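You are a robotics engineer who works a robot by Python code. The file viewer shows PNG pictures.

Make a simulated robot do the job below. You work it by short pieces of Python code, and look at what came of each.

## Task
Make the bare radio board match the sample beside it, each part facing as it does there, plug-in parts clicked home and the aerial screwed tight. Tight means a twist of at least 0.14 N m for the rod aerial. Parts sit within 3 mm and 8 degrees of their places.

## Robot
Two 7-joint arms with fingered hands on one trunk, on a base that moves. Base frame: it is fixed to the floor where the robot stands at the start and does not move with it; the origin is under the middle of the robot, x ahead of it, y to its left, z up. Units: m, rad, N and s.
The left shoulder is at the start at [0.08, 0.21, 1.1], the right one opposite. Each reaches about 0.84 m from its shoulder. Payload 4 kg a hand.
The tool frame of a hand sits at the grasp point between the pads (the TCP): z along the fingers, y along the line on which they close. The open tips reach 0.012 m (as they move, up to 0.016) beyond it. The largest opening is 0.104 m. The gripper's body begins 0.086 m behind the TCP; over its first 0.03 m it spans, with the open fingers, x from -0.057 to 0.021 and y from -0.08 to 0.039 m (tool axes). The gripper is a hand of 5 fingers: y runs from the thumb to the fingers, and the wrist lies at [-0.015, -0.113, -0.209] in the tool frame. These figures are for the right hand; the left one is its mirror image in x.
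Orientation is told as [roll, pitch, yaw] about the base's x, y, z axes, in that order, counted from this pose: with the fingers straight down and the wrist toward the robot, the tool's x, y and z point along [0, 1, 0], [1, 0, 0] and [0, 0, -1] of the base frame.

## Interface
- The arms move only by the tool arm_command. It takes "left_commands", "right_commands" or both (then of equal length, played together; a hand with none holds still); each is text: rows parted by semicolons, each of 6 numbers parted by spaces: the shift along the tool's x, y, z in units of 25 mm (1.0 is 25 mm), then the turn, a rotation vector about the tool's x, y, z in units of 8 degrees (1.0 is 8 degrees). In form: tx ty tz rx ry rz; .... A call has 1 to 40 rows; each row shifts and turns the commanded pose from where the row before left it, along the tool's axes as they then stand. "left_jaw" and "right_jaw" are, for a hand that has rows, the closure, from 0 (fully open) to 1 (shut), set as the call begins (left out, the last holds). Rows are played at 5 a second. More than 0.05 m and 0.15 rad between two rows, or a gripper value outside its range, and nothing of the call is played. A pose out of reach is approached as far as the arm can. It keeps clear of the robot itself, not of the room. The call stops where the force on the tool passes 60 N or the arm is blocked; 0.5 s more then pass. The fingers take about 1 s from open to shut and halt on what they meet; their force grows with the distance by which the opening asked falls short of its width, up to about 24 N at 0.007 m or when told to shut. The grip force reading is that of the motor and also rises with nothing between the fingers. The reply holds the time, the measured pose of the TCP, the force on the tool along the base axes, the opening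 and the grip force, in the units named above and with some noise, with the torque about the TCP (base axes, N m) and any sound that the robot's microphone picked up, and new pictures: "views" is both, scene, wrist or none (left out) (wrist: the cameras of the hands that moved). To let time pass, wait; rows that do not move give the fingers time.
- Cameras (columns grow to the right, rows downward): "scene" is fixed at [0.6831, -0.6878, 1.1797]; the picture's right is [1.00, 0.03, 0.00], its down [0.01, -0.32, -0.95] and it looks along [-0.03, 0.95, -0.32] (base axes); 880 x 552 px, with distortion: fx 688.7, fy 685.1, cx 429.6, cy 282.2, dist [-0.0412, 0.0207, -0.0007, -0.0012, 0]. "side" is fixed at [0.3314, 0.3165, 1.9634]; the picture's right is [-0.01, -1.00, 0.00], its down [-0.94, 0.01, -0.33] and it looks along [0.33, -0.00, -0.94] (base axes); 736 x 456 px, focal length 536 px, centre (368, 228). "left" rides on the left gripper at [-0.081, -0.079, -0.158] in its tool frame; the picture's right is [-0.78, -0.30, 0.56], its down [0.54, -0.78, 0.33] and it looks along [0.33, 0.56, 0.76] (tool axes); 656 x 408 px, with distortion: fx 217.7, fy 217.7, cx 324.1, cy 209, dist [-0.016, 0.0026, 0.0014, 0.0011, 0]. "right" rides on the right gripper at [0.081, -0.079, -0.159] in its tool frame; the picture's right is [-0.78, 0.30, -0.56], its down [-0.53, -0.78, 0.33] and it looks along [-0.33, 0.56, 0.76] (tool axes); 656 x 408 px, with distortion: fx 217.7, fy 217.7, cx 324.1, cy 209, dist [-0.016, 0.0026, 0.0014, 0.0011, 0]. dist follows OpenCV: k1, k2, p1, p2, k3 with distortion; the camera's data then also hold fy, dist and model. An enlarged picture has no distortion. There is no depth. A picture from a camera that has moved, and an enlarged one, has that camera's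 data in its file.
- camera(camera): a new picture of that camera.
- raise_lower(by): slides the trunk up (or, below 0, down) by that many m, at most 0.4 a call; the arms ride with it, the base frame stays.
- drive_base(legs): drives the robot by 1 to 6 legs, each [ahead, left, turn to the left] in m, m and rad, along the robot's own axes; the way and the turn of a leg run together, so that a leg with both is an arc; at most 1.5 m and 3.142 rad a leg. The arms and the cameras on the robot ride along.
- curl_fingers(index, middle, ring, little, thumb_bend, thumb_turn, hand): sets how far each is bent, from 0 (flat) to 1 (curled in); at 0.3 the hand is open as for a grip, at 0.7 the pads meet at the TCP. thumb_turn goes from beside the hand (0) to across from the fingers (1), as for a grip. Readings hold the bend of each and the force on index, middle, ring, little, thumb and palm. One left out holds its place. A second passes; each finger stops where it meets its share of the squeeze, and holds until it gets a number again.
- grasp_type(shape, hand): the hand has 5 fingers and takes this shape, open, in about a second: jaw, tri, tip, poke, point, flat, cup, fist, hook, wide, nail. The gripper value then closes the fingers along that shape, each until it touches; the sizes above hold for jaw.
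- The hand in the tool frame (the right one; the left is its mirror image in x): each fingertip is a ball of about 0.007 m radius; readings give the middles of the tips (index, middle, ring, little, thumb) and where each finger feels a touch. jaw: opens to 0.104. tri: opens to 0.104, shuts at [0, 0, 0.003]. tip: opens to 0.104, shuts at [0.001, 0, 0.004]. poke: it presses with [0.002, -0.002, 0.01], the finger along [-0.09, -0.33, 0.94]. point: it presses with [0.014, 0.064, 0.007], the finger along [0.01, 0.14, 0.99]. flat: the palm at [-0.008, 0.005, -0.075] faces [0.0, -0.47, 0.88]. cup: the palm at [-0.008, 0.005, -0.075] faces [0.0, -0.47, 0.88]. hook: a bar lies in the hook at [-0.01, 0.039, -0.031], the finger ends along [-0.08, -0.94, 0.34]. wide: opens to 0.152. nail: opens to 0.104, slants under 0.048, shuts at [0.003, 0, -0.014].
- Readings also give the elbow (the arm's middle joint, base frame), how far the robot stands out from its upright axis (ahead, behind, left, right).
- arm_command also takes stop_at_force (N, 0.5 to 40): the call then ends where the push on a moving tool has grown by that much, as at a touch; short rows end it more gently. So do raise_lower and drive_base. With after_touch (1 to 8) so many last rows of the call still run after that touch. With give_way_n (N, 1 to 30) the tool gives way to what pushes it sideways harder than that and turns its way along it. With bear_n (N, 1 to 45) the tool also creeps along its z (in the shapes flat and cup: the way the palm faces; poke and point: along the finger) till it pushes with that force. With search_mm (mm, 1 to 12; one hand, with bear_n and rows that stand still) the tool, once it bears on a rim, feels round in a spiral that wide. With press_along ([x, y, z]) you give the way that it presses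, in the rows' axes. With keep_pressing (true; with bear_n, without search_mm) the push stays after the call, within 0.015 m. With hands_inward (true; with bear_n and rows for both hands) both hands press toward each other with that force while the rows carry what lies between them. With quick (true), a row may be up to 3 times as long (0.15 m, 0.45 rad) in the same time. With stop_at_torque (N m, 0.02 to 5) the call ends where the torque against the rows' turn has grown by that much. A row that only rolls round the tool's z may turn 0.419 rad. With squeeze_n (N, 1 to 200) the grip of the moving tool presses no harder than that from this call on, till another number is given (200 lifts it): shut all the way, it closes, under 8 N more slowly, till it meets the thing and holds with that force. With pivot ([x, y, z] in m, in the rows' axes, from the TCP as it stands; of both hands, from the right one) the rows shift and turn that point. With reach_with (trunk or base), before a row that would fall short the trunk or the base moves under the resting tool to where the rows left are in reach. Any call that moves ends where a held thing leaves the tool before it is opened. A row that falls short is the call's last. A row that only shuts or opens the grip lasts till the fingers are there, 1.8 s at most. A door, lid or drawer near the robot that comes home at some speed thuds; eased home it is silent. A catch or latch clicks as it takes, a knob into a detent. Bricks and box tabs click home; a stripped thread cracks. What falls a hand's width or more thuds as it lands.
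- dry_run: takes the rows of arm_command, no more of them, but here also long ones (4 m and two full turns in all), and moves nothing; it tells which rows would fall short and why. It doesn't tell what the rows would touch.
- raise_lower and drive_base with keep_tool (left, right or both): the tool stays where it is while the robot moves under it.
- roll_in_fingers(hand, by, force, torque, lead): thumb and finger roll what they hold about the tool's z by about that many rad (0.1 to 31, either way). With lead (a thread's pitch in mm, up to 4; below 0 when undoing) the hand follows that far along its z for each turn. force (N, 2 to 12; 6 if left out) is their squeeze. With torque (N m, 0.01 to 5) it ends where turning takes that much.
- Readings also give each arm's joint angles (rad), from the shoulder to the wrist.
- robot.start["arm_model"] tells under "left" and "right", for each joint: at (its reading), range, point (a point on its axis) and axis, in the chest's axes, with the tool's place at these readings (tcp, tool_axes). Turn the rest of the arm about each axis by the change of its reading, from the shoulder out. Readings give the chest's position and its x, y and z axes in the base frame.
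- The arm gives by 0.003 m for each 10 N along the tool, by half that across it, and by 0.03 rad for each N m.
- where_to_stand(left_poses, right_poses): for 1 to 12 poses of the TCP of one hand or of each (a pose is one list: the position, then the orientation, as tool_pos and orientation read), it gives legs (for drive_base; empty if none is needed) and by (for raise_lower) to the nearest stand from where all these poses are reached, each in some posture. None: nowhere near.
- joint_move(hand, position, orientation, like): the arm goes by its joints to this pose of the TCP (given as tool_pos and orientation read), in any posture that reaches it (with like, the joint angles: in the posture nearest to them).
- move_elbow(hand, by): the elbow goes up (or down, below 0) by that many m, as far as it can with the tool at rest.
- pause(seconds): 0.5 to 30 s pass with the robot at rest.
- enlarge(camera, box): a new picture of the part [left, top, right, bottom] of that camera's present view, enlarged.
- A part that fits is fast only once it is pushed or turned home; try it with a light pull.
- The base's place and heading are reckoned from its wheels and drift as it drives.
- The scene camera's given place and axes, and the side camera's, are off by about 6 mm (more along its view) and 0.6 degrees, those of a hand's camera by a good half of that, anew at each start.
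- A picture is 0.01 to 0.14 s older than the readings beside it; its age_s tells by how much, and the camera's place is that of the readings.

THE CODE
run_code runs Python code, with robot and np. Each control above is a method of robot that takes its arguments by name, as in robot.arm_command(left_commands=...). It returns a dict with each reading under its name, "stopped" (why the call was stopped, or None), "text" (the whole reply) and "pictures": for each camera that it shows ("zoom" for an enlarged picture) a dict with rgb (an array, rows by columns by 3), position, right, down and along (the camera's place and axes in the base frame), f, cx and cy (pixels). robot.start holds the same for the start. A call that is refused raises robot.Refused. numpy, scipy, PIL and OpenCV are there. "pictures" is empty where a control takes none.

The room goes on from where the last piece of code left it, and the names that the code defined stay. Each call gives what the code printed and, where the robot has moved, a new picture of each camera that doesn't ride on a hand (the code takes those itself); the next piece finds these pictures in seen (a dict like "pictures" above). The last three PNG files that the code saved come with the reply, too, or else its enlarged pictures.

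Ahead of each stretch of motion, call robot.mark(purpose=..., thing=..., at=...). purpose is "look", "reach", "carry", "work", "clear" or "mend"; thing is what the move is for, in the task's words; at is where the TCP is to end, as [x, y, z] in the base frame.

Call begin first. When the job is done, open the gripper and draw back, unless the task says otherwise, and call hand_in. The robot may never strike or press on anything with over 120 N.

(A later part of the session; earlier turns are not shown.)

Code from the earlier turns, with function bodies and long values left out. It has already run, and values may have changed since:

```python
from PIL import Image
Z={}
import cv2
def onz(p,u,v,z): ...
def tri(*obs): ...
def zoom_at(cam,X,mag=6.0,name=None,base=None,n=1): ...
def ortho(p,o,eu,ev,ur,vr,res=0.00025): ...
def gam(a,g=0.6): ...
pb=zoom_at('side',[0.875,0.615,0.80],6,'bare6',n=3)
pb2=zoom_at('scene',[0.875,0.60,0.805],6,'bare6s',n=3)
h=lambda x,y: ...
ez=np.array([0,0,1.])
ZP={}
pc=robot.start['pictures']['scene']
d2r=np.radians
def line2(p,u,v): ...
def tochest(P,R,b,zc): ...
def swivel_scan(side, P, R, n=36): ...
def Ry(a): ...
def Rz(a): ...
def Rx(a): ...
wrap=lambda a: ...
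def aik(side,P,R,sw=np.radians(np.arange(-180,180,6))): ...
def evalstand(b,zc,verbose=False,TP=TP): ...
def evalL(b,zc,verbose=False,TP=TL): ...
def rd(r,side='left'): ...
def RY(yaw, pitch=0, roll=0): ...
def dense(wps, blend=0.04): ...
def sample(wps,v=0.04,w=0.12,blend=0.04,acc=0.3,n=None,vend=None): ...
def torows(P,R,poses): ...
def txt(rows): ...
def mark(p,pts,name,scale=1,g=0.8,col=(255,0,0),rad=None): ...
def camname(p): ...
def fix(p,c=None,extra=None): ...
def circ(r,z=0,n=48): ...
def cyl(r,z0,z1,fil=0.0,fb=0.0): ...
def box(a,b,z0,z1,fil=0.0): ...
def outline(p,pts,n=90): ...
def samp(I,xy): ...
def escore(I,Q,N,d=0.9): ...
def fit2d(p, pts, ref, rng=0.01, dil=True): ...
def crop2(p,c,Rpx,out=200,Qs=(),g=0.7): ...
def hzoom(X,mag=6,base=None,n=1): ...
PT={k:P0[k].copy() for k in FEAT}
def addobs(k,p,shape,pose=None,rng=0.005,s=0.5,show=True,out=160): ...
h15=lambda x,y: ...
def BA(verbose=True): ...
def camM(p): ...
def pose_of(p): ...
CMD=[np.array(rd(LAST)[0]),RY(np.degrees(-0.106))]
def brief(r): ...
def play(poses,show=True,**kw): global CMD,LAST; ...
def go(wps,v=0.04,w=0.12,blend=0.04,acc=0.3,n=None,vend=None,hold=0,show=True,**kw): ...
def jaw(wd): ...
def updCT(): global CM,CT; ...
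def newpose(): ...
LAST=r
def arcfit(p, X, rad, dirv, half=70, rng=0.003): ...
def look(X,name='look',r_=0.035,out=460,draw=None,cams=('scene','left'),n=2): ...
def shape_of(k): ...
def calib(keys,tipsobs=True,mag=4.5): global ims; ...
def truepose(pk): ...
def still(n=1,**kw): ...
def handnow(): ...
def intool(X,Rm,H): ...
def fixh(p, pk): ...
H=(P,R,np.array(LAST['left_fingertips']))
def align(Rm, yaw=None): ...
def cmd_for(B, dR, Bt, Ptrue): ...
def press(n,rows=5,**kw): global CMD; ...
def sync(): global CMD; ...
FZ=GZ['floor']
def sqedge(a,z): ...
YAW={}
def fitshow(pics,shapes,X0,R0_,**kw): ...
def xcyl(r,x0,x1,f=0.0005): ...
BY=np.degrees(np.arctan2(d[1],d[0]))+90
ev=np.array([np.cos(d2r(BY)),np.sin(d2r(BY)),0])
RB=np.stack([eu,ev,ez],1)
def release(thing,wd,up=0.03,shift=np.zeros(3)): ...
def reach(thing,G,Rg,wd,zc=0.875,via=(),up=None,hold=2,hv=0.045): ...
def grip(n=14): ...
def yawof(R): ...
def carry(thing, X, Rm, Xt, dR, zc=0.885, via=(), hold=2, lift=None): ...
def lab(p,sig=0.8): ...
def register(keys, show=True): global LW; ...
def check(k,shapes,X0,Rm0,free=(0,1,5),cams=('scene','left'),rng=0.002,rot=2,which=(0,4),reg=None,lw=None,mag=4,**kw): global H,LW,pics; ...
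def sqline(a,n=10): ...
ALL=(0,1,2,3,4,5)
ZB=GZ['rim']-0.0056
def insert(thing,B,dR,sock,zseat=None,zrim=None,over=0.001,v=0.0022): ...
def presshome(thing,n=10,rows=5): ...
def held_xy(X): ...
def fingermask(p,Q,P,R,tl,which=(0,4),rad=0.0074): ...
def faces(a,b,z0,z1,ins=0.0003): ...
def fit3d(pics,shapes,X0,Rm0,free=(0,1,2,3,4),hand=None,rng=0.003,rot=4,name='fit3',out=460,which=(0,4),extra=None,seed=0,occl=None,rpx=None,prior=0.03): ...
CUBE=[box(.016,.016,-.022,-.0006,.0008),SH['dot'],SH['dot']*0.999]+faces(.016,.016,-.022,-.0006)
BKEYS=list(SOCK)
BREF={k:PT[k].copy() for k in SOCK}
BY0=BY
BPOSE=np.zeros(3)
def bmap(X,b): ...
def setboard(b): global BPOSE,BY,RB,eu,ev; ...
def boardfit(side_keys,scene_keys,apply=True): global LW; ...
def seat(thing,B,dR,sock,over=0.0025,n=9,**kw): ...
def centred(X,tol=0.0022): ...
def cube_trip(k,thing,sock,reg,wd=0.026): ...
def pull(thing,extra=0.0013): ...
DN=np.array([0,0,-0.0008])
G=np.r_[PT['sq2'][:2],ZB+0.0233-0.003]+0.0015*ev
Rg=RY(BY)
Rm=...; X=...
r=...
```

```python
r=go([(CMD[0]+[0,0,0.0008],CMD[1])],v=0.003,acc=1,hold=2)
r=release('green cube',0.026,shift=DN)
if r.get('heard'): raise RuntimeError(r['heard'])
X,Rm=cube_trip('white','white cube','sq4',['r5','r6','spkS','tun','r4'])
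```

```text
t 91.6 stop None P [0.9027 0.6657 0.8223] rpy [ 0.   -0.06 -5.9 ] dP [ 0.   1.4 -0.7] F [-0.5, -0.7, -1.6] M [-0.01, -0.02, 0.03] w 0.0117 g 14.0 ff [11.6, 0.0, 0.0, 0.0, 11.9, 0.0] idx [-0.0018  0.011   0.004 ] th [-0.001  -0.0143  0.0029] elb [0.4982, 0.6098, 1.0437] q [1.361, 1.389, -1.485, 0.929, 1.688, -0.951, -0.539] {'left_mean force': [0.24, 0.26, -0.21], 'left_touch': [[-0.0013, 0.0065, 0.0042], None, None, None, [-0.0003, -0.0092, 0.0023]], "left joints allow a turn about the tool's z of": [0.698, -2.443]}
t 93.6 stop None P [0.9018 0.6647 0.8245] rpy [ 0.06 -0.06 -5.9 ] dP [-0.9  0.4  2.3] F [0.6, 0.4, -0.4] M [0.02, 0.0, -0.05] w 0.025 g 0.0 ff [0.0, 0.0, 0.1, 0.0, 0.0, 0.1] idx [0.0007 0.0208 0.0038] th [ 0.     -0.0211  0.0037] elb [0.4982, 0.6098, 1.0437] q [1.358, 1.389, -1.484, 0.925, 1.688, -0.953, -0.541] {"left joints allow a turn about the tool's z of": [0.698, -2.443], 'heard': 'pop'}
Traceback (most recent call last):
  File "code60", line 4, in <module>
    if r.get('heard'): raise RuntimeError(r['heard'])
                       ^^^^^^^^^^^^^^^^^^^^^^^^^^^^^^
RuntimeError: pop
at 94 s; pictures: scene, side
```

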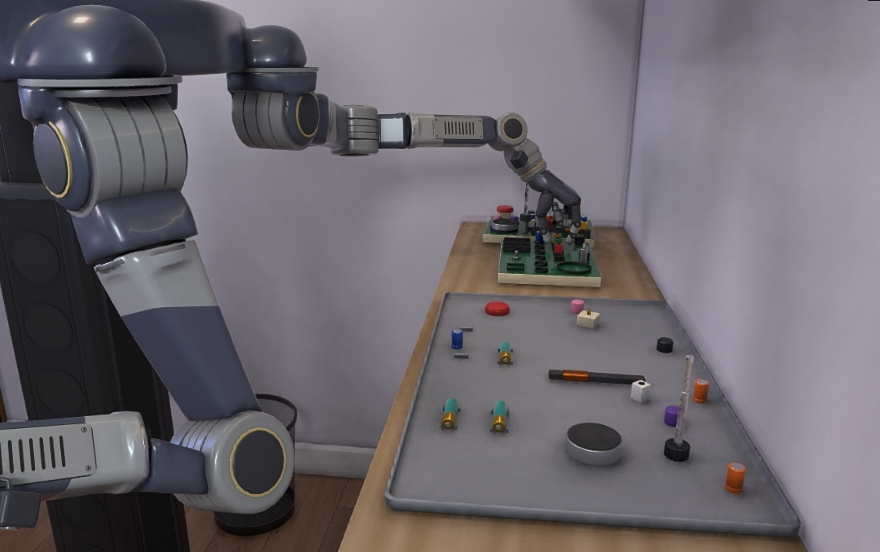

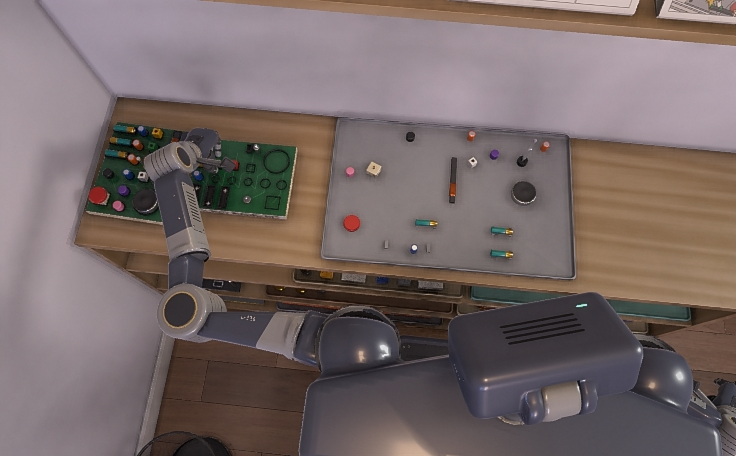

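```python
robot.mark(purpose='mend',thing='green cube',at=list(CMD[0]+[0,0,-0.003]))
X,Rm=check('green',CUBE,np.r_[PT['sq2'][:2],ZB+0.0233],Rz(d2r(BY)),free=(0,1,2),lw=1,reg=['sq4','r3','r4','r5','r6'],name='fit2'); print((X[2]-ZB)*1000); centred(X)
r=go([(CMD[0]+[0,0,-0.003],CMD[1])],v=0.003,acc=1)
r=grip(12); z0=CMD[0].copy()
r=go([(z0+[0,0,0.008],CMD[1])],v=0.004,acc=1,hold=2)
X,Rm=check('green',CUBE,X+[0,0,0.008],Rm,free=ALL,rng=0.002,rot=3,lw=1,reg=['sq4','r3','r4','r5','r6'],extra=[sqline(.0204)@RB.T+PT['sq2']],rpx=0.03)
print('bottom-socket',(X-0.022*Rm[:,2]-PT['sq2'])*1000)
```

```text
reg [-0.2  0.1 -0.2  0.2  0.9  0.2] {'sq4': 0.4, 'r3': 0.3, 'r4': 0.2, 'r5': 0.3, 'r6': 0.2}
green at [0.9015 0.6641 0.8251] d [ 0.1 -0.2 -0. ] in tool [-0.7 -1.  -2.3] yaw -5.8 tilt [0. 0.] hand-cmd [-0.1  0.4  0.5]
23.29753964970749
t 94.3 stop None P [0.9016 0.6655 0.8204] rpy [ 0.06 -0.06 -5.9 ] dP [-1.1  1.2  1.2] F [0.2, 0.7, -0.1] M [0.02, 0.0, 0.01] w 0.025 g 0.0 ff [0.0, 0.0, 0.0, 0.1, 0.0, 0.1] idx [0.0007 0.0208 0.0038] th [ 0.     -0.0211  0.0037] elb [0.498, 0.6128, 1.0388] q [1.358, 1.381, -1.484, 0.92, 1.684, -0.948, -0.546] {"left joints allow a turn about the tool's z of": [0.698, -2.269]}
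t 95.8 stop None P [0.9017 0.6658 0.8206] rpy [ 0.06 -0.06 -5.9 ] dP [-1.   1.5  1.4] F [0.0, 0.6, -0.4] M [0.03, -0.01, 0.0] w 0.0113 g 12.7 ff [11.7, 0.0, 0.0, 0.0, 11.6, 0.0] idx [-0.0017  0.012   0.0045] th [-0.0001 -0.0139  0.0029] elb [0.4985, 0.6105, 1.039] q [1.358, 1.381, -1.484, 0.922, 1.684, -0.948, -0.546] {'left_mean force': [0.08, 0.17, 0.08], 'left_touch': [[-0.0012, 0.0069, 0.0042], None, None, None, [0.0006, -0.0088, 0.0028]], "left joints allow a turn about the tool's z of": [0.698, -2.269]}
t 97.0 stop None P [0.9031 0.6642 0.8296] rpy [ 0.06 -0.06 -5.9 ] dP [ 0.4 -0.1  2.4] F [0.0, 0.3, 0.5] M [0.01, 0.0, 0.03] w 0.0113 g 12.1 ff [11.8, 0.0, 0.0, 0.0, 11.7, 0.1] idx [-0.0017  0.012   0.0045] th [-0.0001 -0.0139  0.0029] elb [0.4995, 0.6124, 1.0448] q [1.36, 1.405, -1.499, 0.929, 1.707, -0.949, -0.538] {'left_mean force': [-0.05, -0.18, -0.45], 'left_touch': [[-0.0016, 0.0076, 0.0038], None, None, None, [0.0001, -0.009, 0.003]], "left joints allow a turn about the tool's z of": [0.698, -2.443]}
reg [ 0.  -0.   0.5  0.2 -0.  -0.2] {'sq4': 0.7, 'r3': 0.3, 'r4': 0.2, 'r5': 0.4, 'r6': 0.1}
green at [0.9019 0.6635 0.834 ] d [ 0.4 -0.6  0.9] in tool [-0.8 -1.  -6.1] yaw -9.2 tilt [0.2 0. ] hand-cmd [ 0.3 -0.1  0.7]
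bottom-socket [ 0.4481 -0.7977  4.6746]
at 97 s; pictures: scene, side, fit2.png, reg.png, fit3.png
```

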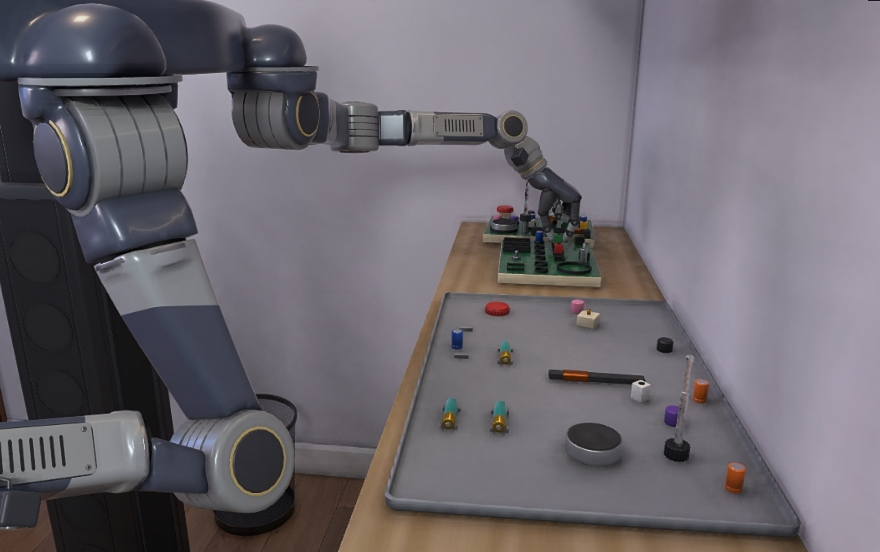

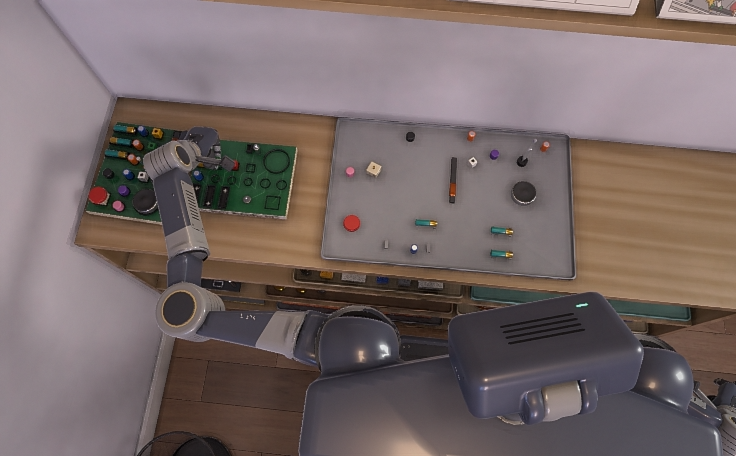

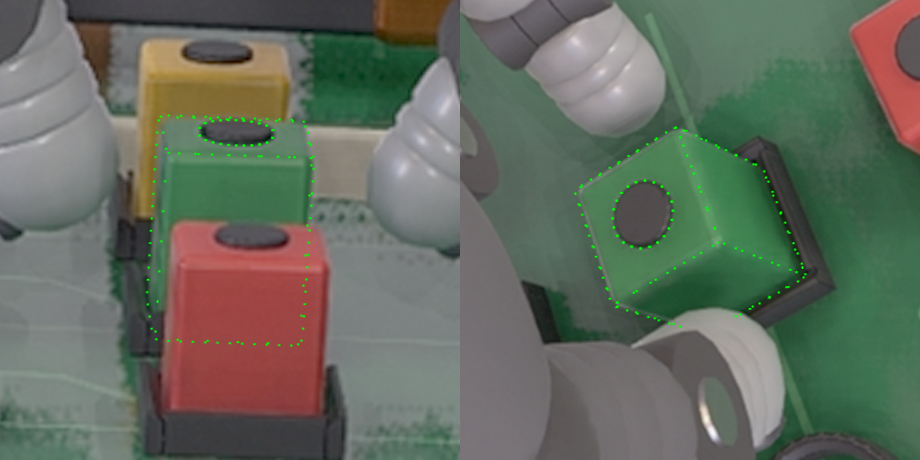

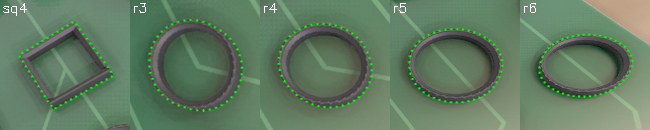

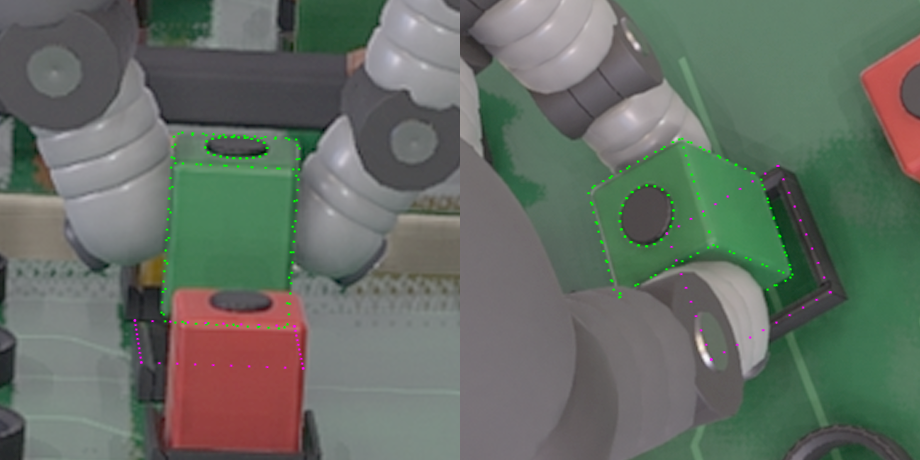

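```python
def insert(thing,B,dR,sock,zseat=None,zrim=None,over=0.001,v=0.0024,stop=14):
    zseat=ZB if zseat is None else zseat; zrim=sock[2] if zrim is None else zrim
    w1=cmd_for(B,dR,np.r_[sock[:2],min(zrim+0.0028,B[2]-0.001)],H[0]); w2=cmd_for(B,dR,np.r_[sock[:2],zseat-over],H[0])
    robot.mark(purpose='carry',thing=thing,at=list(w2[0]))
    r=go([w1,w2],v=v,w=0.04,blend=0.001,acc=1,hold=2,stop_at_force=stop)
    if r['stopped']: sync()
    return r
def pull(thing,want=1.2):
    robot.mark(purpose='work',thing=thing,at=list(rd(LAST)[0]))
    F=0.5*(np.array(LAST['left_wrist_force'])+np.array(LAST['left_mean force']))
    r=go([(CMD[0]+[F[0]/4000,F[1]/4000,(F[2]+want)/1350],CMD[1])],v=0.004,acc=1,hold=2)
    if r.get('heard'): return False
    r2=go([(CMD[0]+[0,0,-0.003],CMD[1])],v=0.004,acc=1)
    return not r2.get('heard')
def seat(thing,B,dR,sock,over=0.005,n=11,wd=0.026,shift=np.zeros(3),**kw):
    r=insert(thing,B,dR,sock,over=over,**kw); snap='snap' in str(r.get('heard'))
    if not snap: print('NO SNAP'); return False
    if not pull(thing): print('PULL FREED IT'); return False
    r=release(thing,wd,shift=shift)
    if r.get('heard'): print('HEARD',r['heard']); return False
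    return True
ok=seat('green cube',X-0.022*Rm[:,2],np.eye(3),PT['sq2']); print(ok)
pics=look(PT['sq2']+[0,0.0,0.008],r_=0.04)
```

```text
t 99.0 stop None P [0.9019 0.6664 0.8177] rpy [ 0.17 -0.17 -5.96] dP [-0.3  1.3  5.7] F [-1.1, -0.7, 6.7] M [-0.03, 0.02, 0.01] w 0.0119 g 11.7 ff [11.9, 0.0, 0.0, 0.0, 12.9, 0.0] idx [-0.0017  0.012   0.0045] th [-0.0002 -0.014   0.0025] elb [0.5004, 0.6112, 1.0409] q [1.354, 1.379, -1.496, 0.909, 1.698, -0.934, -0.559] {'left_mean force': [-1.14, -0.37, 6.76], 'left_touch': [[-0.0011, 0.008, 0.0034], None, None, None, [-0.0009, -0.0087, 0.0023]], "left joints allow a turn about the tool's z of": [0.698, -2.269], 'heard': 'snap'}
t 99.9 stop None P [0.902  0.6655 0.8179] rpy [ 0.23  0.11 -5.84] dP [0.1 0.5 0. ] F [2.1, 0.5, -1.3] M [-0.01, -0.02, 0.04] w 0.0119 g 12.0 ff [12.2, 0.0, 0.1, 0.0, 10.7, 0.0] idx [-0.0002  0.0126  0.0032] th [-0.0002 -0.014   0.0025] elb [0.4974, 0.6119, 1.041] q [1.36, 1.382, -1.496, 0.92, 1.695, -0.939, -0.55] {'left_mean force': [1.43, 0.98, -0.4], 'left_touch': [[-0.0005, 0.0079, 0.0044], None, None, None, [-0.0006, -0.0081, 0.0028]], "left joints allow a turn about the tool's z of": [0.698, -2.443]}
t 100.4 stop None P [0.9021 0.6657 0.8175] rpy [ 0.23  0.   -5.84] dP [0.2 0.7 2.6] F [1.7, 0.6, 2.2] M [0.01, -0.02, -0.01] w 0.0119 g 11.8 ff [12.2, 0.0, 0.1, 0.1, 11.4, 0.0] idx [-0.0002  0.0126  0.0032] th [-0.0002 -0.014   0.0025] elb [0.4994, 0.6114, 1.0389] q [1.356, 1.379, -1.492, 0.915, 1.695, -0.937, -0.557] {'left_touch': [[-0.0011, 0.0077, 0.0044], None, None, None, [-0.0016, -0.0076, 0.0025]], "left joints allow a turn about the tool's z of": [0.698, -2.269]}
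t 101.9 stop None P [0.9018 0.6661 0.8154] rpy [ 0.23  0.11 -5.84] dP [-0.1  1.1  0.5] F [0.4, 0.3, 0.2] M [0.0, 0.02, 0.02] w 0.0271 g 0.1 ff [0.0, 0.1, 0.0, 0.0, 0.3, 0.0] idx [0.0002 0.0212 0.0041] th [-0.0002 -0.021   0.0023] elb [0.4978, 0.6111, 1.0421] q [1.358, 1.377, -1.494, 0.916, 1.693, -0.937, -0.555] {'left_mean force': [0.1, 0.14, 1.15], 'left_touch': [None, None, None, None, [-0.0005, -0.0264, 0.0084]], "left joints allow a turn about the tool's z of": [0.698, -2.269]}
True
at 102 s; pictures: scene, side, look.png
```

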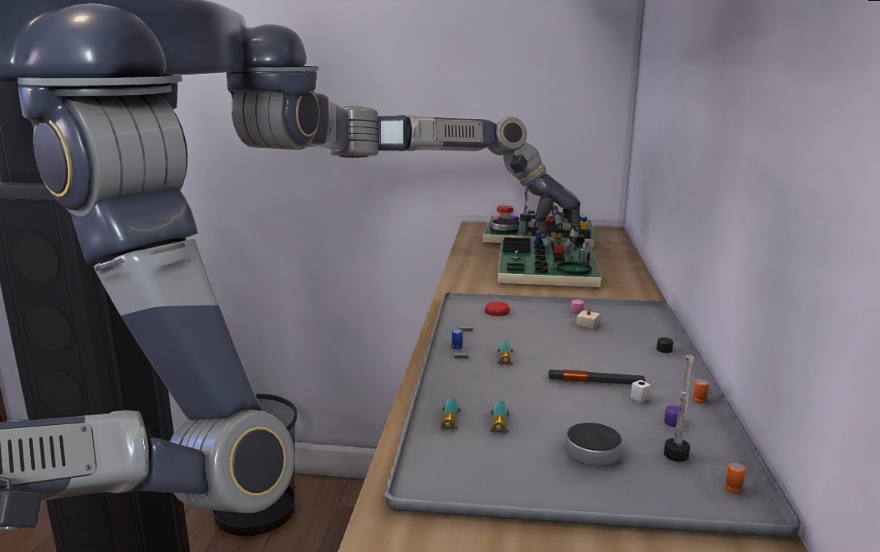

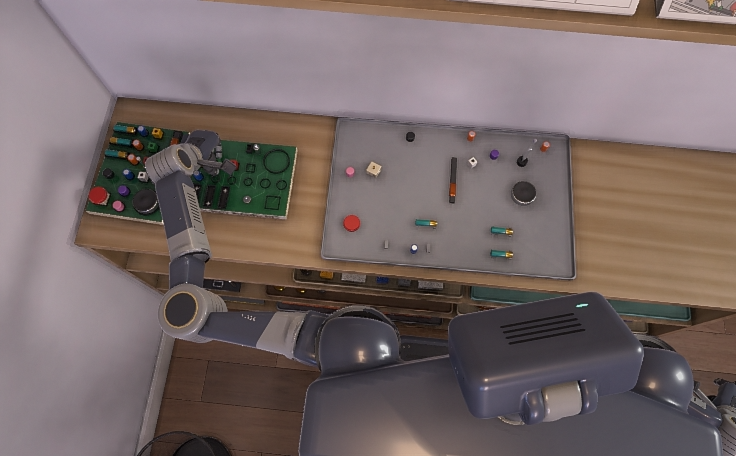

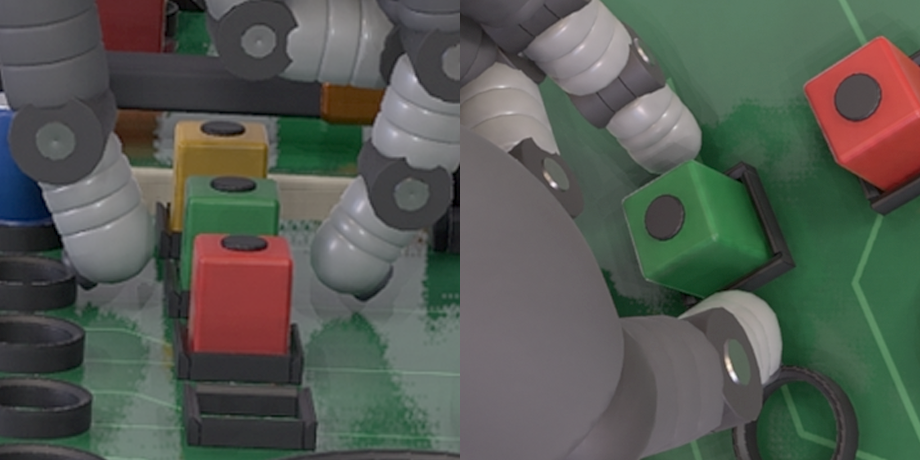

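```python
X,Rm=cube_trip('white','white cube','sq4',['r5','r6','spkS','tun'])
```

```text
t 107.3 stop None P [0.9112 0.0558 0.804 ] rpy [ 0.29  0.06 34.66] dP [-0.1  1.4  0.2] F [-0.7, 0.0, 0.0] M [0.0, -0.02, -0.02] w 0.028 g 0.0 ff [0.0, 0.0, 0.0, 0.1, 0.0, 0.1] idx [0.0002 0.0212 0.0041] th [-0.0002 -0.0217  0.0032] elb [0.7256, 0.2885, 1.0719] q [-0.087, 1.47, -1.731, 1.007, 0.948, -1.566, 1.878] {'left_mean force': [0.17, 0.03, 0.09], "left joints allow a turn about the tool's z of": [2.793, -0.698]}
white at [0.9111 0.0551 0.8066] d [-0.2  0.7  0. ] in tool [-0.6 -0.7 -2.8] yaw 33.5 tilt [0. 0.] hand-cmd [-0.   1.6 -0. ]
t 108.8 stop None P [0.9109 0.0553 0.8045] rpy [ 0.29  0.06 34.66] dP [-0.4  0.9  0.7] F [0.1, 0.5, 1.4] M [-0.03, 0.0, 0.01] w 0.0102 g 13.9 ff [12.2, 0.0, 0.0, 0.0, 12.2, 0.0] idx [-0.0054  0.0112  0.0037] th [ 0.0005 -0.0136  0.0018] elb [0.7226, 0.2849, 1.0686] q [-0.089, 1.471, -1.731, 1.007, 0.949, -1.567, 1.876] {'left_mean force': [0.1, 0.11, 0.12], 'left_touch': [[-0.0041, 0.0068, 0.0049], None, None, None, [0.0, -0.0094, 0.0031]], "left joints allow a turn about the tool's z of": [2.793, -0.698]}
t 113.7 stop None P [0.8953 0.5885 0.8316] rpy [ 0.17  0.11 -5.79] dP [ 0.4 -0.5  1. ] F [-0.5, -0.5, -0.9] M [0.01, 0.0, -0.03] w 0.0097 g 13.7 ff [13.3, 0.0, 0.0, 0.0, 13.3, 0.0] idx [-0.0015  0.0117  0.0041] th [ 0.0008 -0.0146  0.003 ] elb [0.4847, 0.6176, 1.0564] q [1.419, 1.424, -1.58, 1.251, 1.55, -0.88, -0.202] {'left_mean force': [0.24, -0.01, -0.42], 'left_touch': [[-0.0017, 0.0069, 0.0043], None, None, None, [0.0005, -0.0092, 0.0022]], "left joints allow a turn about the tool's z of": [1.222, -2.618]}
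board [-0.41 -0.14] mm 0.19 deg [('si', 'r4', 0.85, 0.1), ('si', 'r5', 0.87, 0.3), ('si', 'r6', 0.94, 0.1), ('si', 'tun', 0.93, 0.1), ('si', 'pot', 0.82, 0.5), ('sc', 'r2', 0.94, 0.1), ('sc', 'r3', 0.96, 0.2), ('sc', 'r4', 0.98, 0.1), ('sc', 'r5', 0.98, 0.1), ('sc', 'r6', 0.97, 0.1), ('sc', 'spkS', 0.98, 0.0), ('sc', 'tun', 0.97, 0.1), ('sc', 'pot', 0.95, 0.3)]
reg [-0.1  0.1  1.1  0.  -0.8 -0.1] {'r5': 0.1, 'r6': 0.9, 'spkS': 0.6, 'tun': 0.8}
white at [0.8947 0.5885 0.8348] d [1.2 1.9 1.4] in tool [-0.9 -1.  -3.4] yaw -7.3 tilt [ 2.5 -0.1] hand-cmd [0.8 0.4 0.8]
bottom-socket [0.2471 1.8985 5.4039]
at 114 s; pictures: scene, side, fit2.png, reg.png, fit3.png
```

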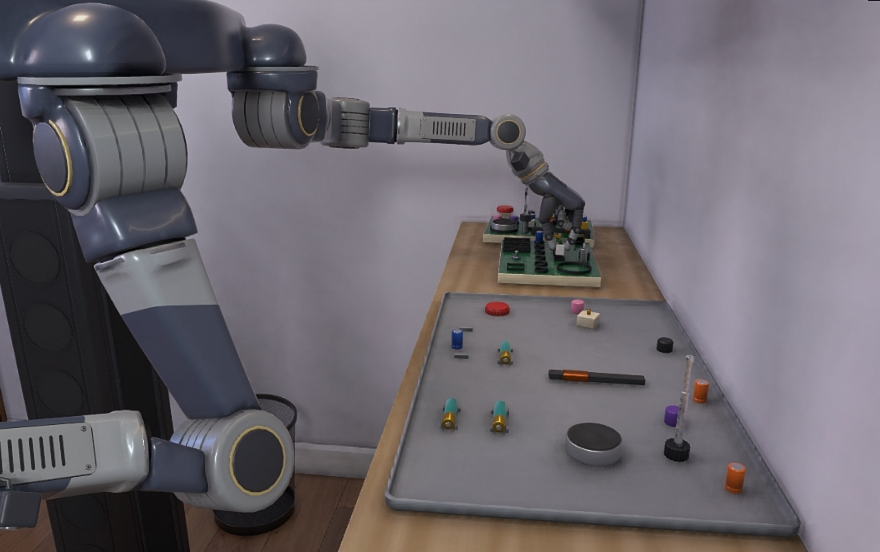

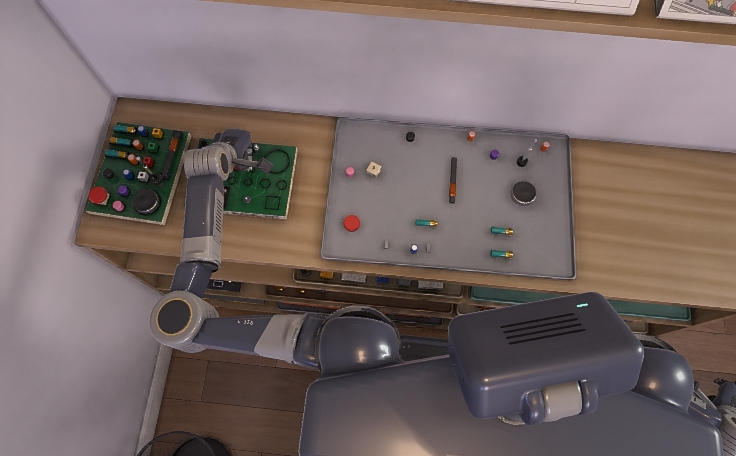

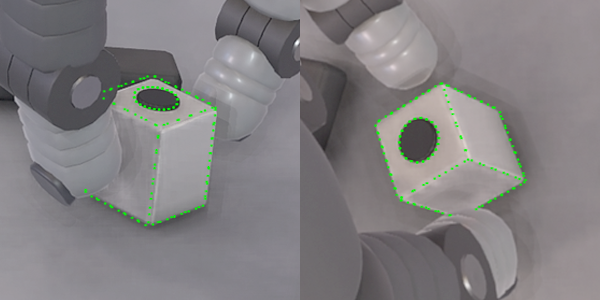

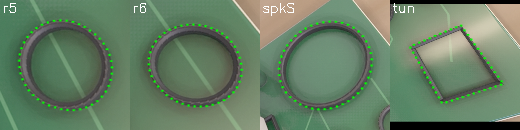

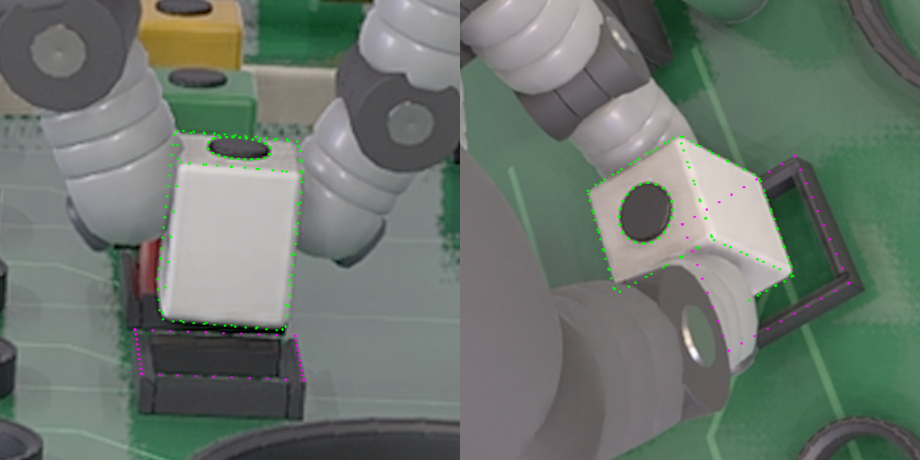

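```python
ok=seat('white cube',X-0.022*Rm[:,2],align(Rm,BY),PT['sq4'],wd=0.024); print(ok)
pF=zoom_at('scene',[0.865,0.103,0.79],6,n=2,base=fix(pc)); pFs=ZP['ferr']['side']
FERR=[box(.116,.012,-.011,0,.0015),box(.032,.0132,-.0116,.0006,.0015)+[0.028,0,0]]
X0=onz(fix(Z['t3']),71,314,FZ+0.008); X0[2]=FZ+0.0115
Xf,Rf=fit3d([pF,pFs],FERR,X0,Rz(d2r(177)),free=(0,1,2,5),rng=0.003,rot=2,out=700,rpx=0.07); print(Xf,Xf[2]-FZ,yawof(Rf))
Image.fromarray(gam(cv2.resize(pF['rgb'],None,fx=1.5,fy=1.5,interpolation=cv2.INTER_CUBIC))).save('f1.png')
```

```text
t 115.7 stop None P [0.8945 0.5879 0.82  ] rpy [ 0.11 -2.64 -4.47] dP [0.7 0.8 5.4] F [-0.4, 0.2, 6.0] M [-0.03, -0.03, 0.03] w 0.01 g 13.9 ff [13.6, 0.1, 0.0, 0.1, 14.7, 0.0] idx [-0.0015  0.0117  0.0041] th [-0.0006 -0.0145  0.0017] elb [0.4708, 0.6186, 1.0491] q [1.452, 1.405, -1.614, 1.29, 1.531, -0.798, -0.171] {'left_mean force': [-0.97, 0.25, 5.99], 'left_touch': [[-0.0009, 0.0077, 0.0038], None, None, None, [-0.0008, -0.0084, 0.0029]], "left joints allow a turn about the tool's z of": [1.396, -2.793], 'heard': 'snap'}
t 116.6 stop None P [0.8939 0.5875 0.8218] rpy [-0.06 -2.46 -4.47] dP [0.2 0.3 1.8] F [0.2, 0.3, -2.0] M [0.01, 0.01, 0.03] w 0.0096 g 13.6 ff [13.4, 0.0, 0.0, 0.0, 13.3, 0.0] idx [-0.0015  0.0117  0.0041] th [-0.0006 -0.0145  0.0017] elb [0.4711, 0.6189, 1.0478] q [1.454, 1.408, -1.611, 1.293, 1.531, -0.806, -0.168] {'left_mean force': [-0.32, -0.38, -1.04], 'left_touch': [[-0.0006, 0.0069, 0.0042], None, None, None, [-0.0002, -0.0087, 0.0033]], "left joints allow a turn about the tool's z of": [1.396, -2.793]}
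t 117.0 stop None P [0.8938 0.5873 0.8215] rpy [ 0.06 -2.46 -4.47] dP [0.1 0.1 4.5] F [0.1, -0.3, 3.6] M [-0.01, -0.02, 0.0] w 0.0099 g 14.2 ff [13.6, 0.0, 0.1, 0.1, 13.6, 0.0] idx [-0.0015  0.0117  0.0041] th [-0.0006 -0.0145  0.0017] elb [0.4711, 0.6189, 1.0478] q [1.454, 1.405, -1.611, 1.295, 1.527, -0.803, -0.168] {'left_touch': [[-0.0011, 0.0067, 0.004], None, None, None, [0.0001, -0.0092, 0.0026]], "left joints allow a turn about the tool's z of": [1.396, -2.793]}
t 118.5 stop None P [0.8943 0.5863 0.819 ] rpy [ 0.   -2.41 -4.58] dP [ 0.6 -0.9  2. ] F [-0.2, -0.4, 0.1] M [0.01, 0.0, 0.0] w 0.0264 g 0.1 ff [0.0, 0.0, 0.1, 0.0, 0.1, 0.1] idx [-0.0004  0.0195  0.0045] th [-0.0004 -0.0206  0.003 ] elb [0.4706, 0.617, 1.0451] q [1.452, 1.401, -1.614, 1.293, 1.525, -0.801, -0.168] {'left_mean force': [0.17, 0.0, 0.82], "left joints allow a turn about the tool's z of": [1.396, -2.793]}
True
[0.87   0.1017 0.7951] 0.010617874777287484 174.2780481500165
at 119 s; pictures: scene, side, fit3.png, f1.png
```

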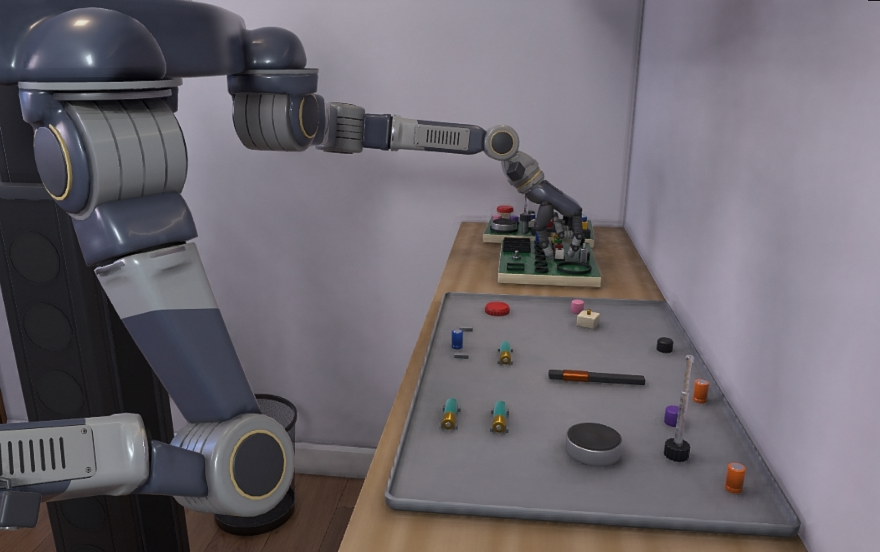

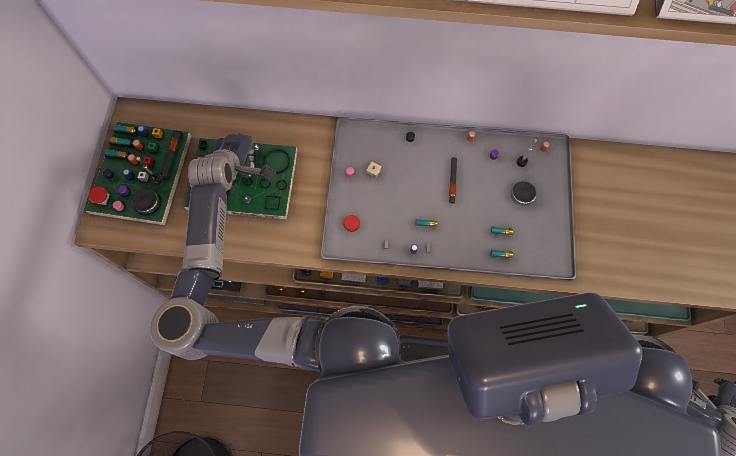

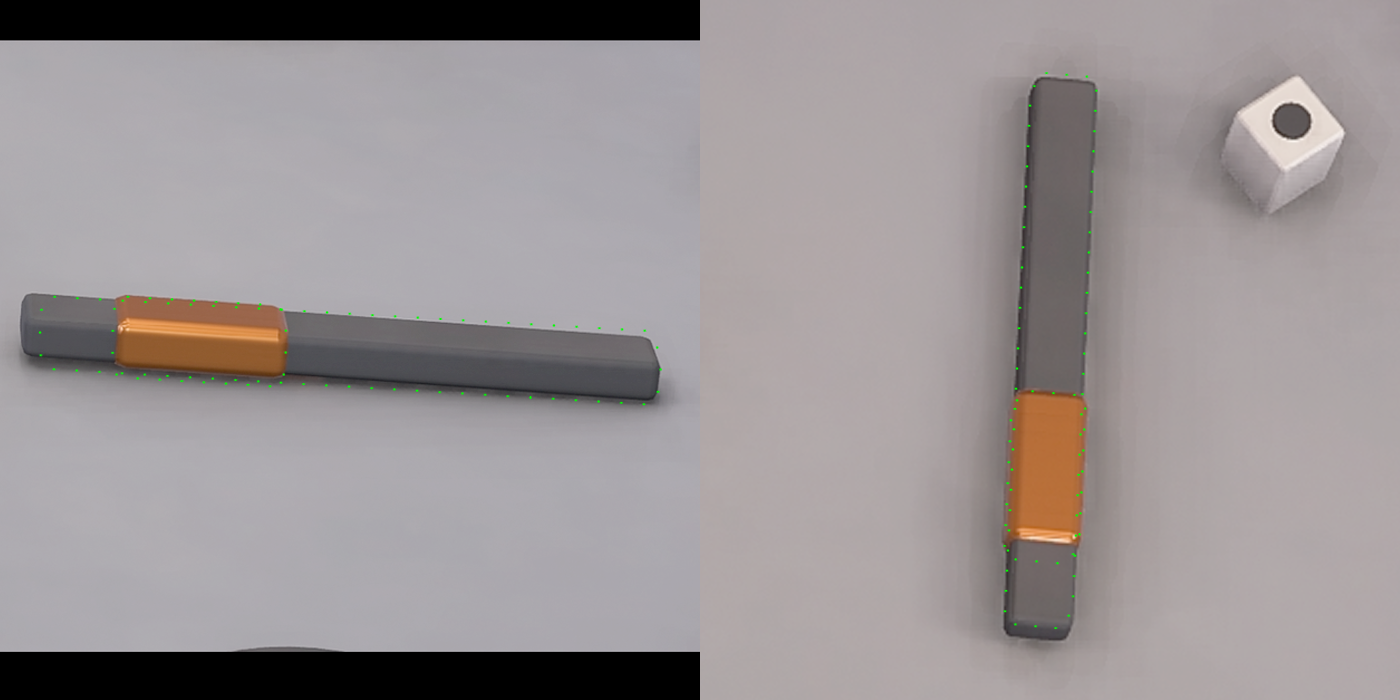

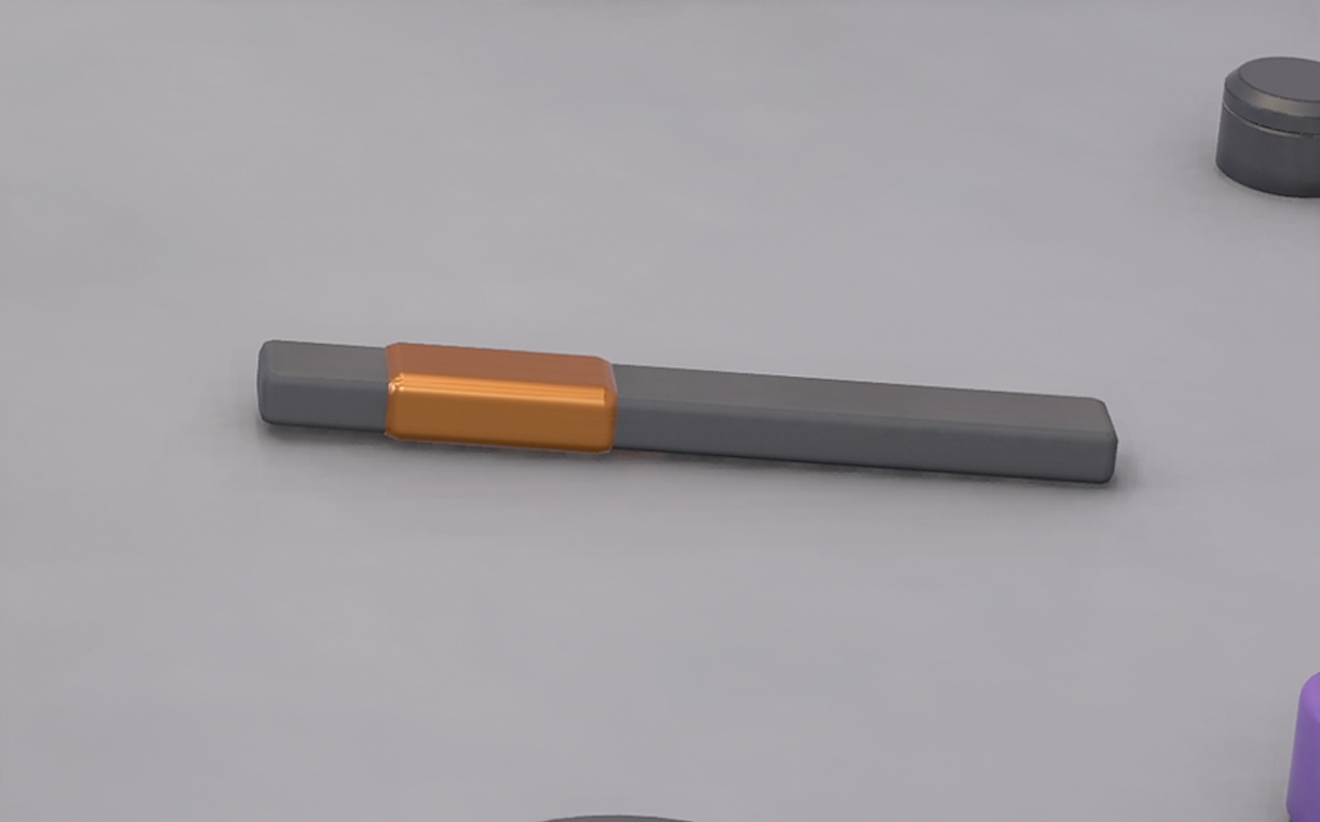

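```python
ims=[]
FERR=[box(.120,.012,-.0085,0,.0015),box(.032,.0132,-.0091,.0006,.0015)+[0.027,0,0]]
Xf,Rf=fit3d([pF,pFs],FERR,Xf+[-0.002,0,-0.001],Rz(d2r(174.3)),free=(0,1,2,4,5),rng=0.001,rot=1,out=700,rpx=0.07,name='f1'); print(Xf,Xf[2]-FZ,yawof(Rf),np.degrees(Rf[2,0]))
RB0=np.stack([[np.sin(d2r(BY0)),-np.cos(d2r(BY0)),0],[np.cos(d2r(BY0)),np.sin(d2r(BY0)),0],ez],1)
O0=BREF['r1'].copy(); O0[2]=ZB
toB=lambda X:np.round((RB0.T@(X-O0))*1000,1)
pbf,pb2f=fix(pb),fix(pb2)
print('left clip',[toB(onz(pbf,*h(*q),ZB+0.015)) for q in [(245,18),(312,21),(227,93),(294,98)]])
print('right clip',[toB(onz(pbf,*h(*q),ZB+0.015)) for q in [(803,71),(866,75),(786,146),(850,152)]])
print('tri',[toB(tri((pbf,*h(*a)),(pb2f,*h(*b)))[0]) for a,b in [((245,18),(1324,320)),((227,93),(1216,320)),((866,75),(1389,515)),((596,578),(685,453)),((446,826),(362,441)),((156,540),(682,338)),((101,793),(373,327))]])
for k in ('sq1','r4','r6','pot'): print(k,toB(BREF[k]))
a=ortho(pbf,O0+[0,0,0.015],RB0[:,0],RB0[:,1],(-0.02,0.15),(0.06,0.11),0.000125); b=ortho(pbf,O0+[0,0,0.009],RB0[:,0],RB0[:,1],(-0.02,0.15),(-0.08,-0.01),0.000125)
a=gam(a,0.55).copy(); b=gam(b,0.55).copy()
for im in (a,b):
    for x in range(0,im.shape[1],80): cv2.line(im,(x,0),(x,8),(255,255,0),1); cv2.putText(im,str(x//8-20),(x+2,20),0,0.4,(255,255,0))
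for im,v1 in ((a,110),(b,-10)):
    for y in range(0,im.shape[0],80): cv2.line(im,(0,y),(8,y),(255,255,0),1); cv2.putText(im,str(v1-y//8),(10,y+4),0,0.4,(255,255,0))
Image.fromarray(np.vstack([a,b])).save('f2.png')
```

```text
[0.8681 0.102  0.7947] 0.010250423878843229 174.808597468406 1.1196079714598934
left clip [array([-12.4,  92.7,  15. ]), array([ 1.1, 93.4, 15. ]), array([-12.6,  75.7,  15. ]), array([ 1., 76., 15.])]
right clip [array([101.1,  92.5,  15. ]), array([113.8,  92.9,  15. ]), array([100.7,  75.5,  15. ]), array([113.6,  75.5,  15. ])]
tri [array([-12.8,  93.3,  14.2]), array([-12.8,  75.4,  14. ]), array([113.6,  93.4,  14.5]), array([ 79. , -19.1,  10.9]), array([ 58.4, -72.6,   5.5]), array([ -9.3, -18.7,   7.6]), array([ -8.6, -73.1,   8. ])]
sq1 [ 0.1 36.   5.5]
r4 [116.9  -0.    5.7]
r6 [196.8   0.    5.6]
pot [123.2 -46.    6.3]
at 119 s; pictures: f1.png, f2.png
```

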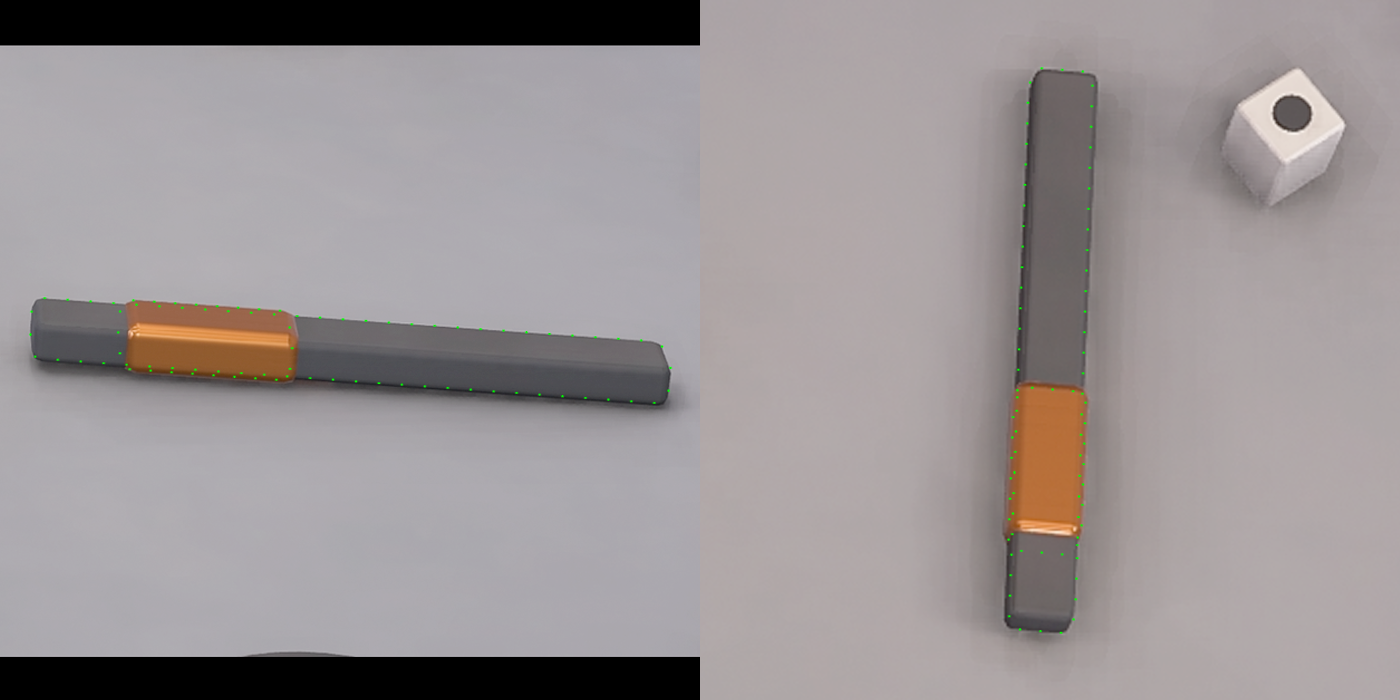

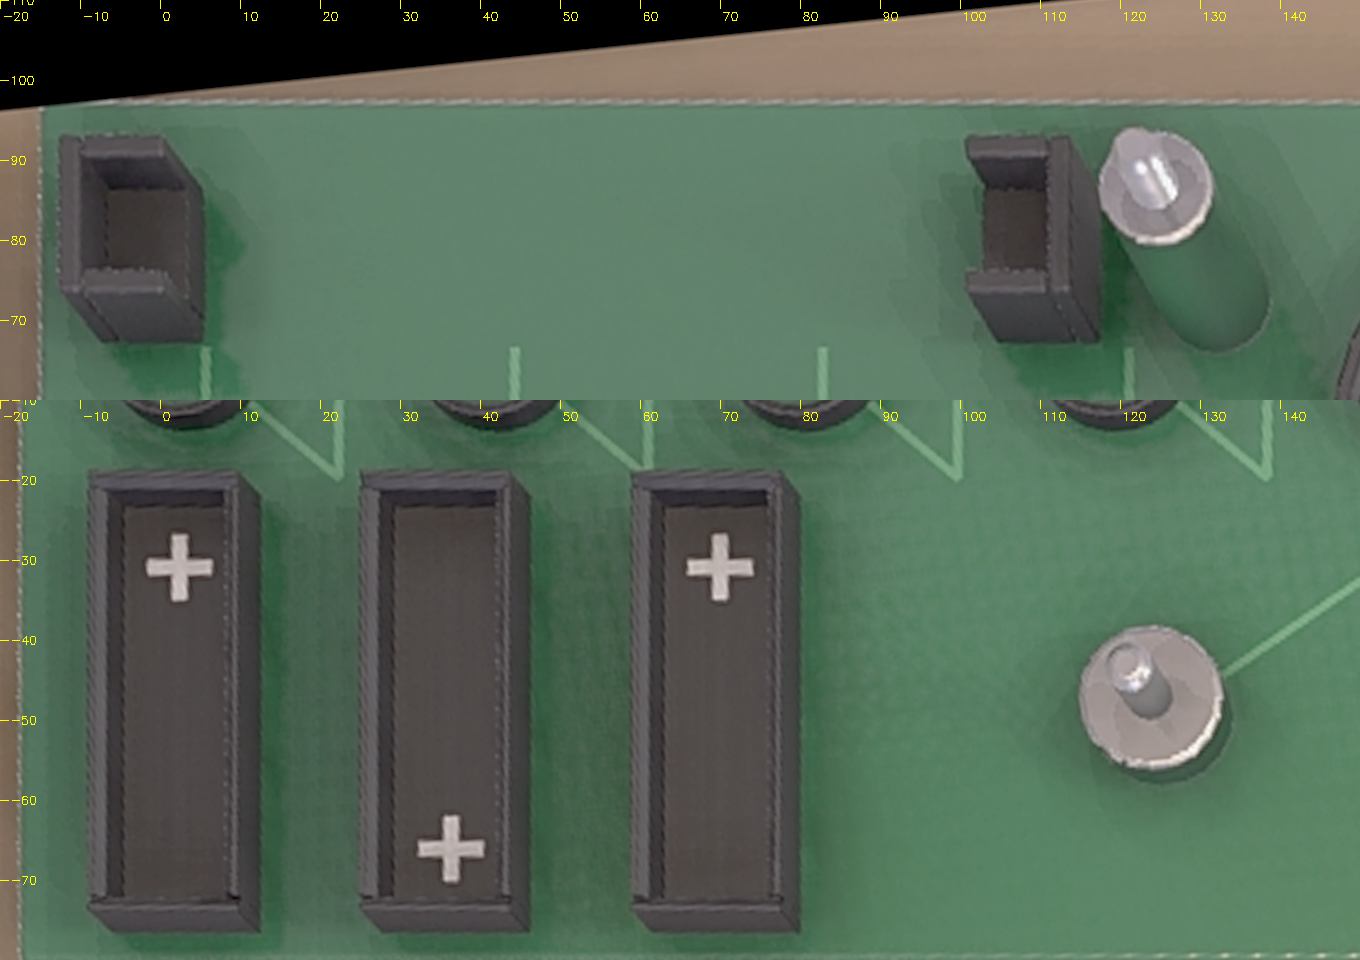

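```python
FERR=[box(.120,.0124,-.0085,0,.0015),box(.031,.0138,-.0093,.0008,.0015)+[0.0258,0,0]]
fromB=lambda u,v,z:O0+RB0@(np.array([u,v,z])/1000)
BREF.update(clip=fromB(50.2,84.0,14),h1=fromB(0,-46,8),h2=fromB(34,-46,8),h3=fromB(68,-46,8)); setboard(BPOSE)
PT['ferr']=Xf; YAW['ferr']=yawof(Rf)
G=np.r_[Xf[:2],FZ+0.0118]+0.001*Rf[:,0]
r=reach('ferrite rod',G,RY(YAW['ferr']-90),0.026)
X,Rm=check('ferr',FERR,Xf,Rf,free=(0,1,5),rng=0.001,rot=1,mag=2,rpx=0.07,out=600)
```

```text
t 124.0 stop None P [0.866  0.1025 0.798 ] rpy [ 0.17 -0.17 84.57] dP [-1.2  0.4  1.7] F [-0.1, -0.2, 0.9] M [0.01, -0.01, -0.01] w 0.0241 g 0.2 ff [1.4, 0.0, 0.1, 0.0, 0.0, 0.0] idx [-0.0009  0.0192  0.0036] th [-0.0004 -0.0205  0.003 ] elb [0.7156, 0.2531, 1.0913] q [-0.201, 1.525, -1.918, 0.78, 1.429, -1.84, 2.543] {'left_mean force': [0.03, -0.1, 0.75], 'left_touch': [[-0.0035, 0.0208, 0.0126], None, None, None, None], "left joints allow a turn about the tool's z of": [2.269, -0.698]}
ferr at [0.868  0.1003 0.7947] d [-0.2 -1.7  0. ] in tool [-0.8 -1.9  3.1] yaw 173.4 tilt [ 1.1 -0. ] hand-cmd [0.2 0.2 1.6]
at 124 s; pictures: scene, side, fit3.png
```

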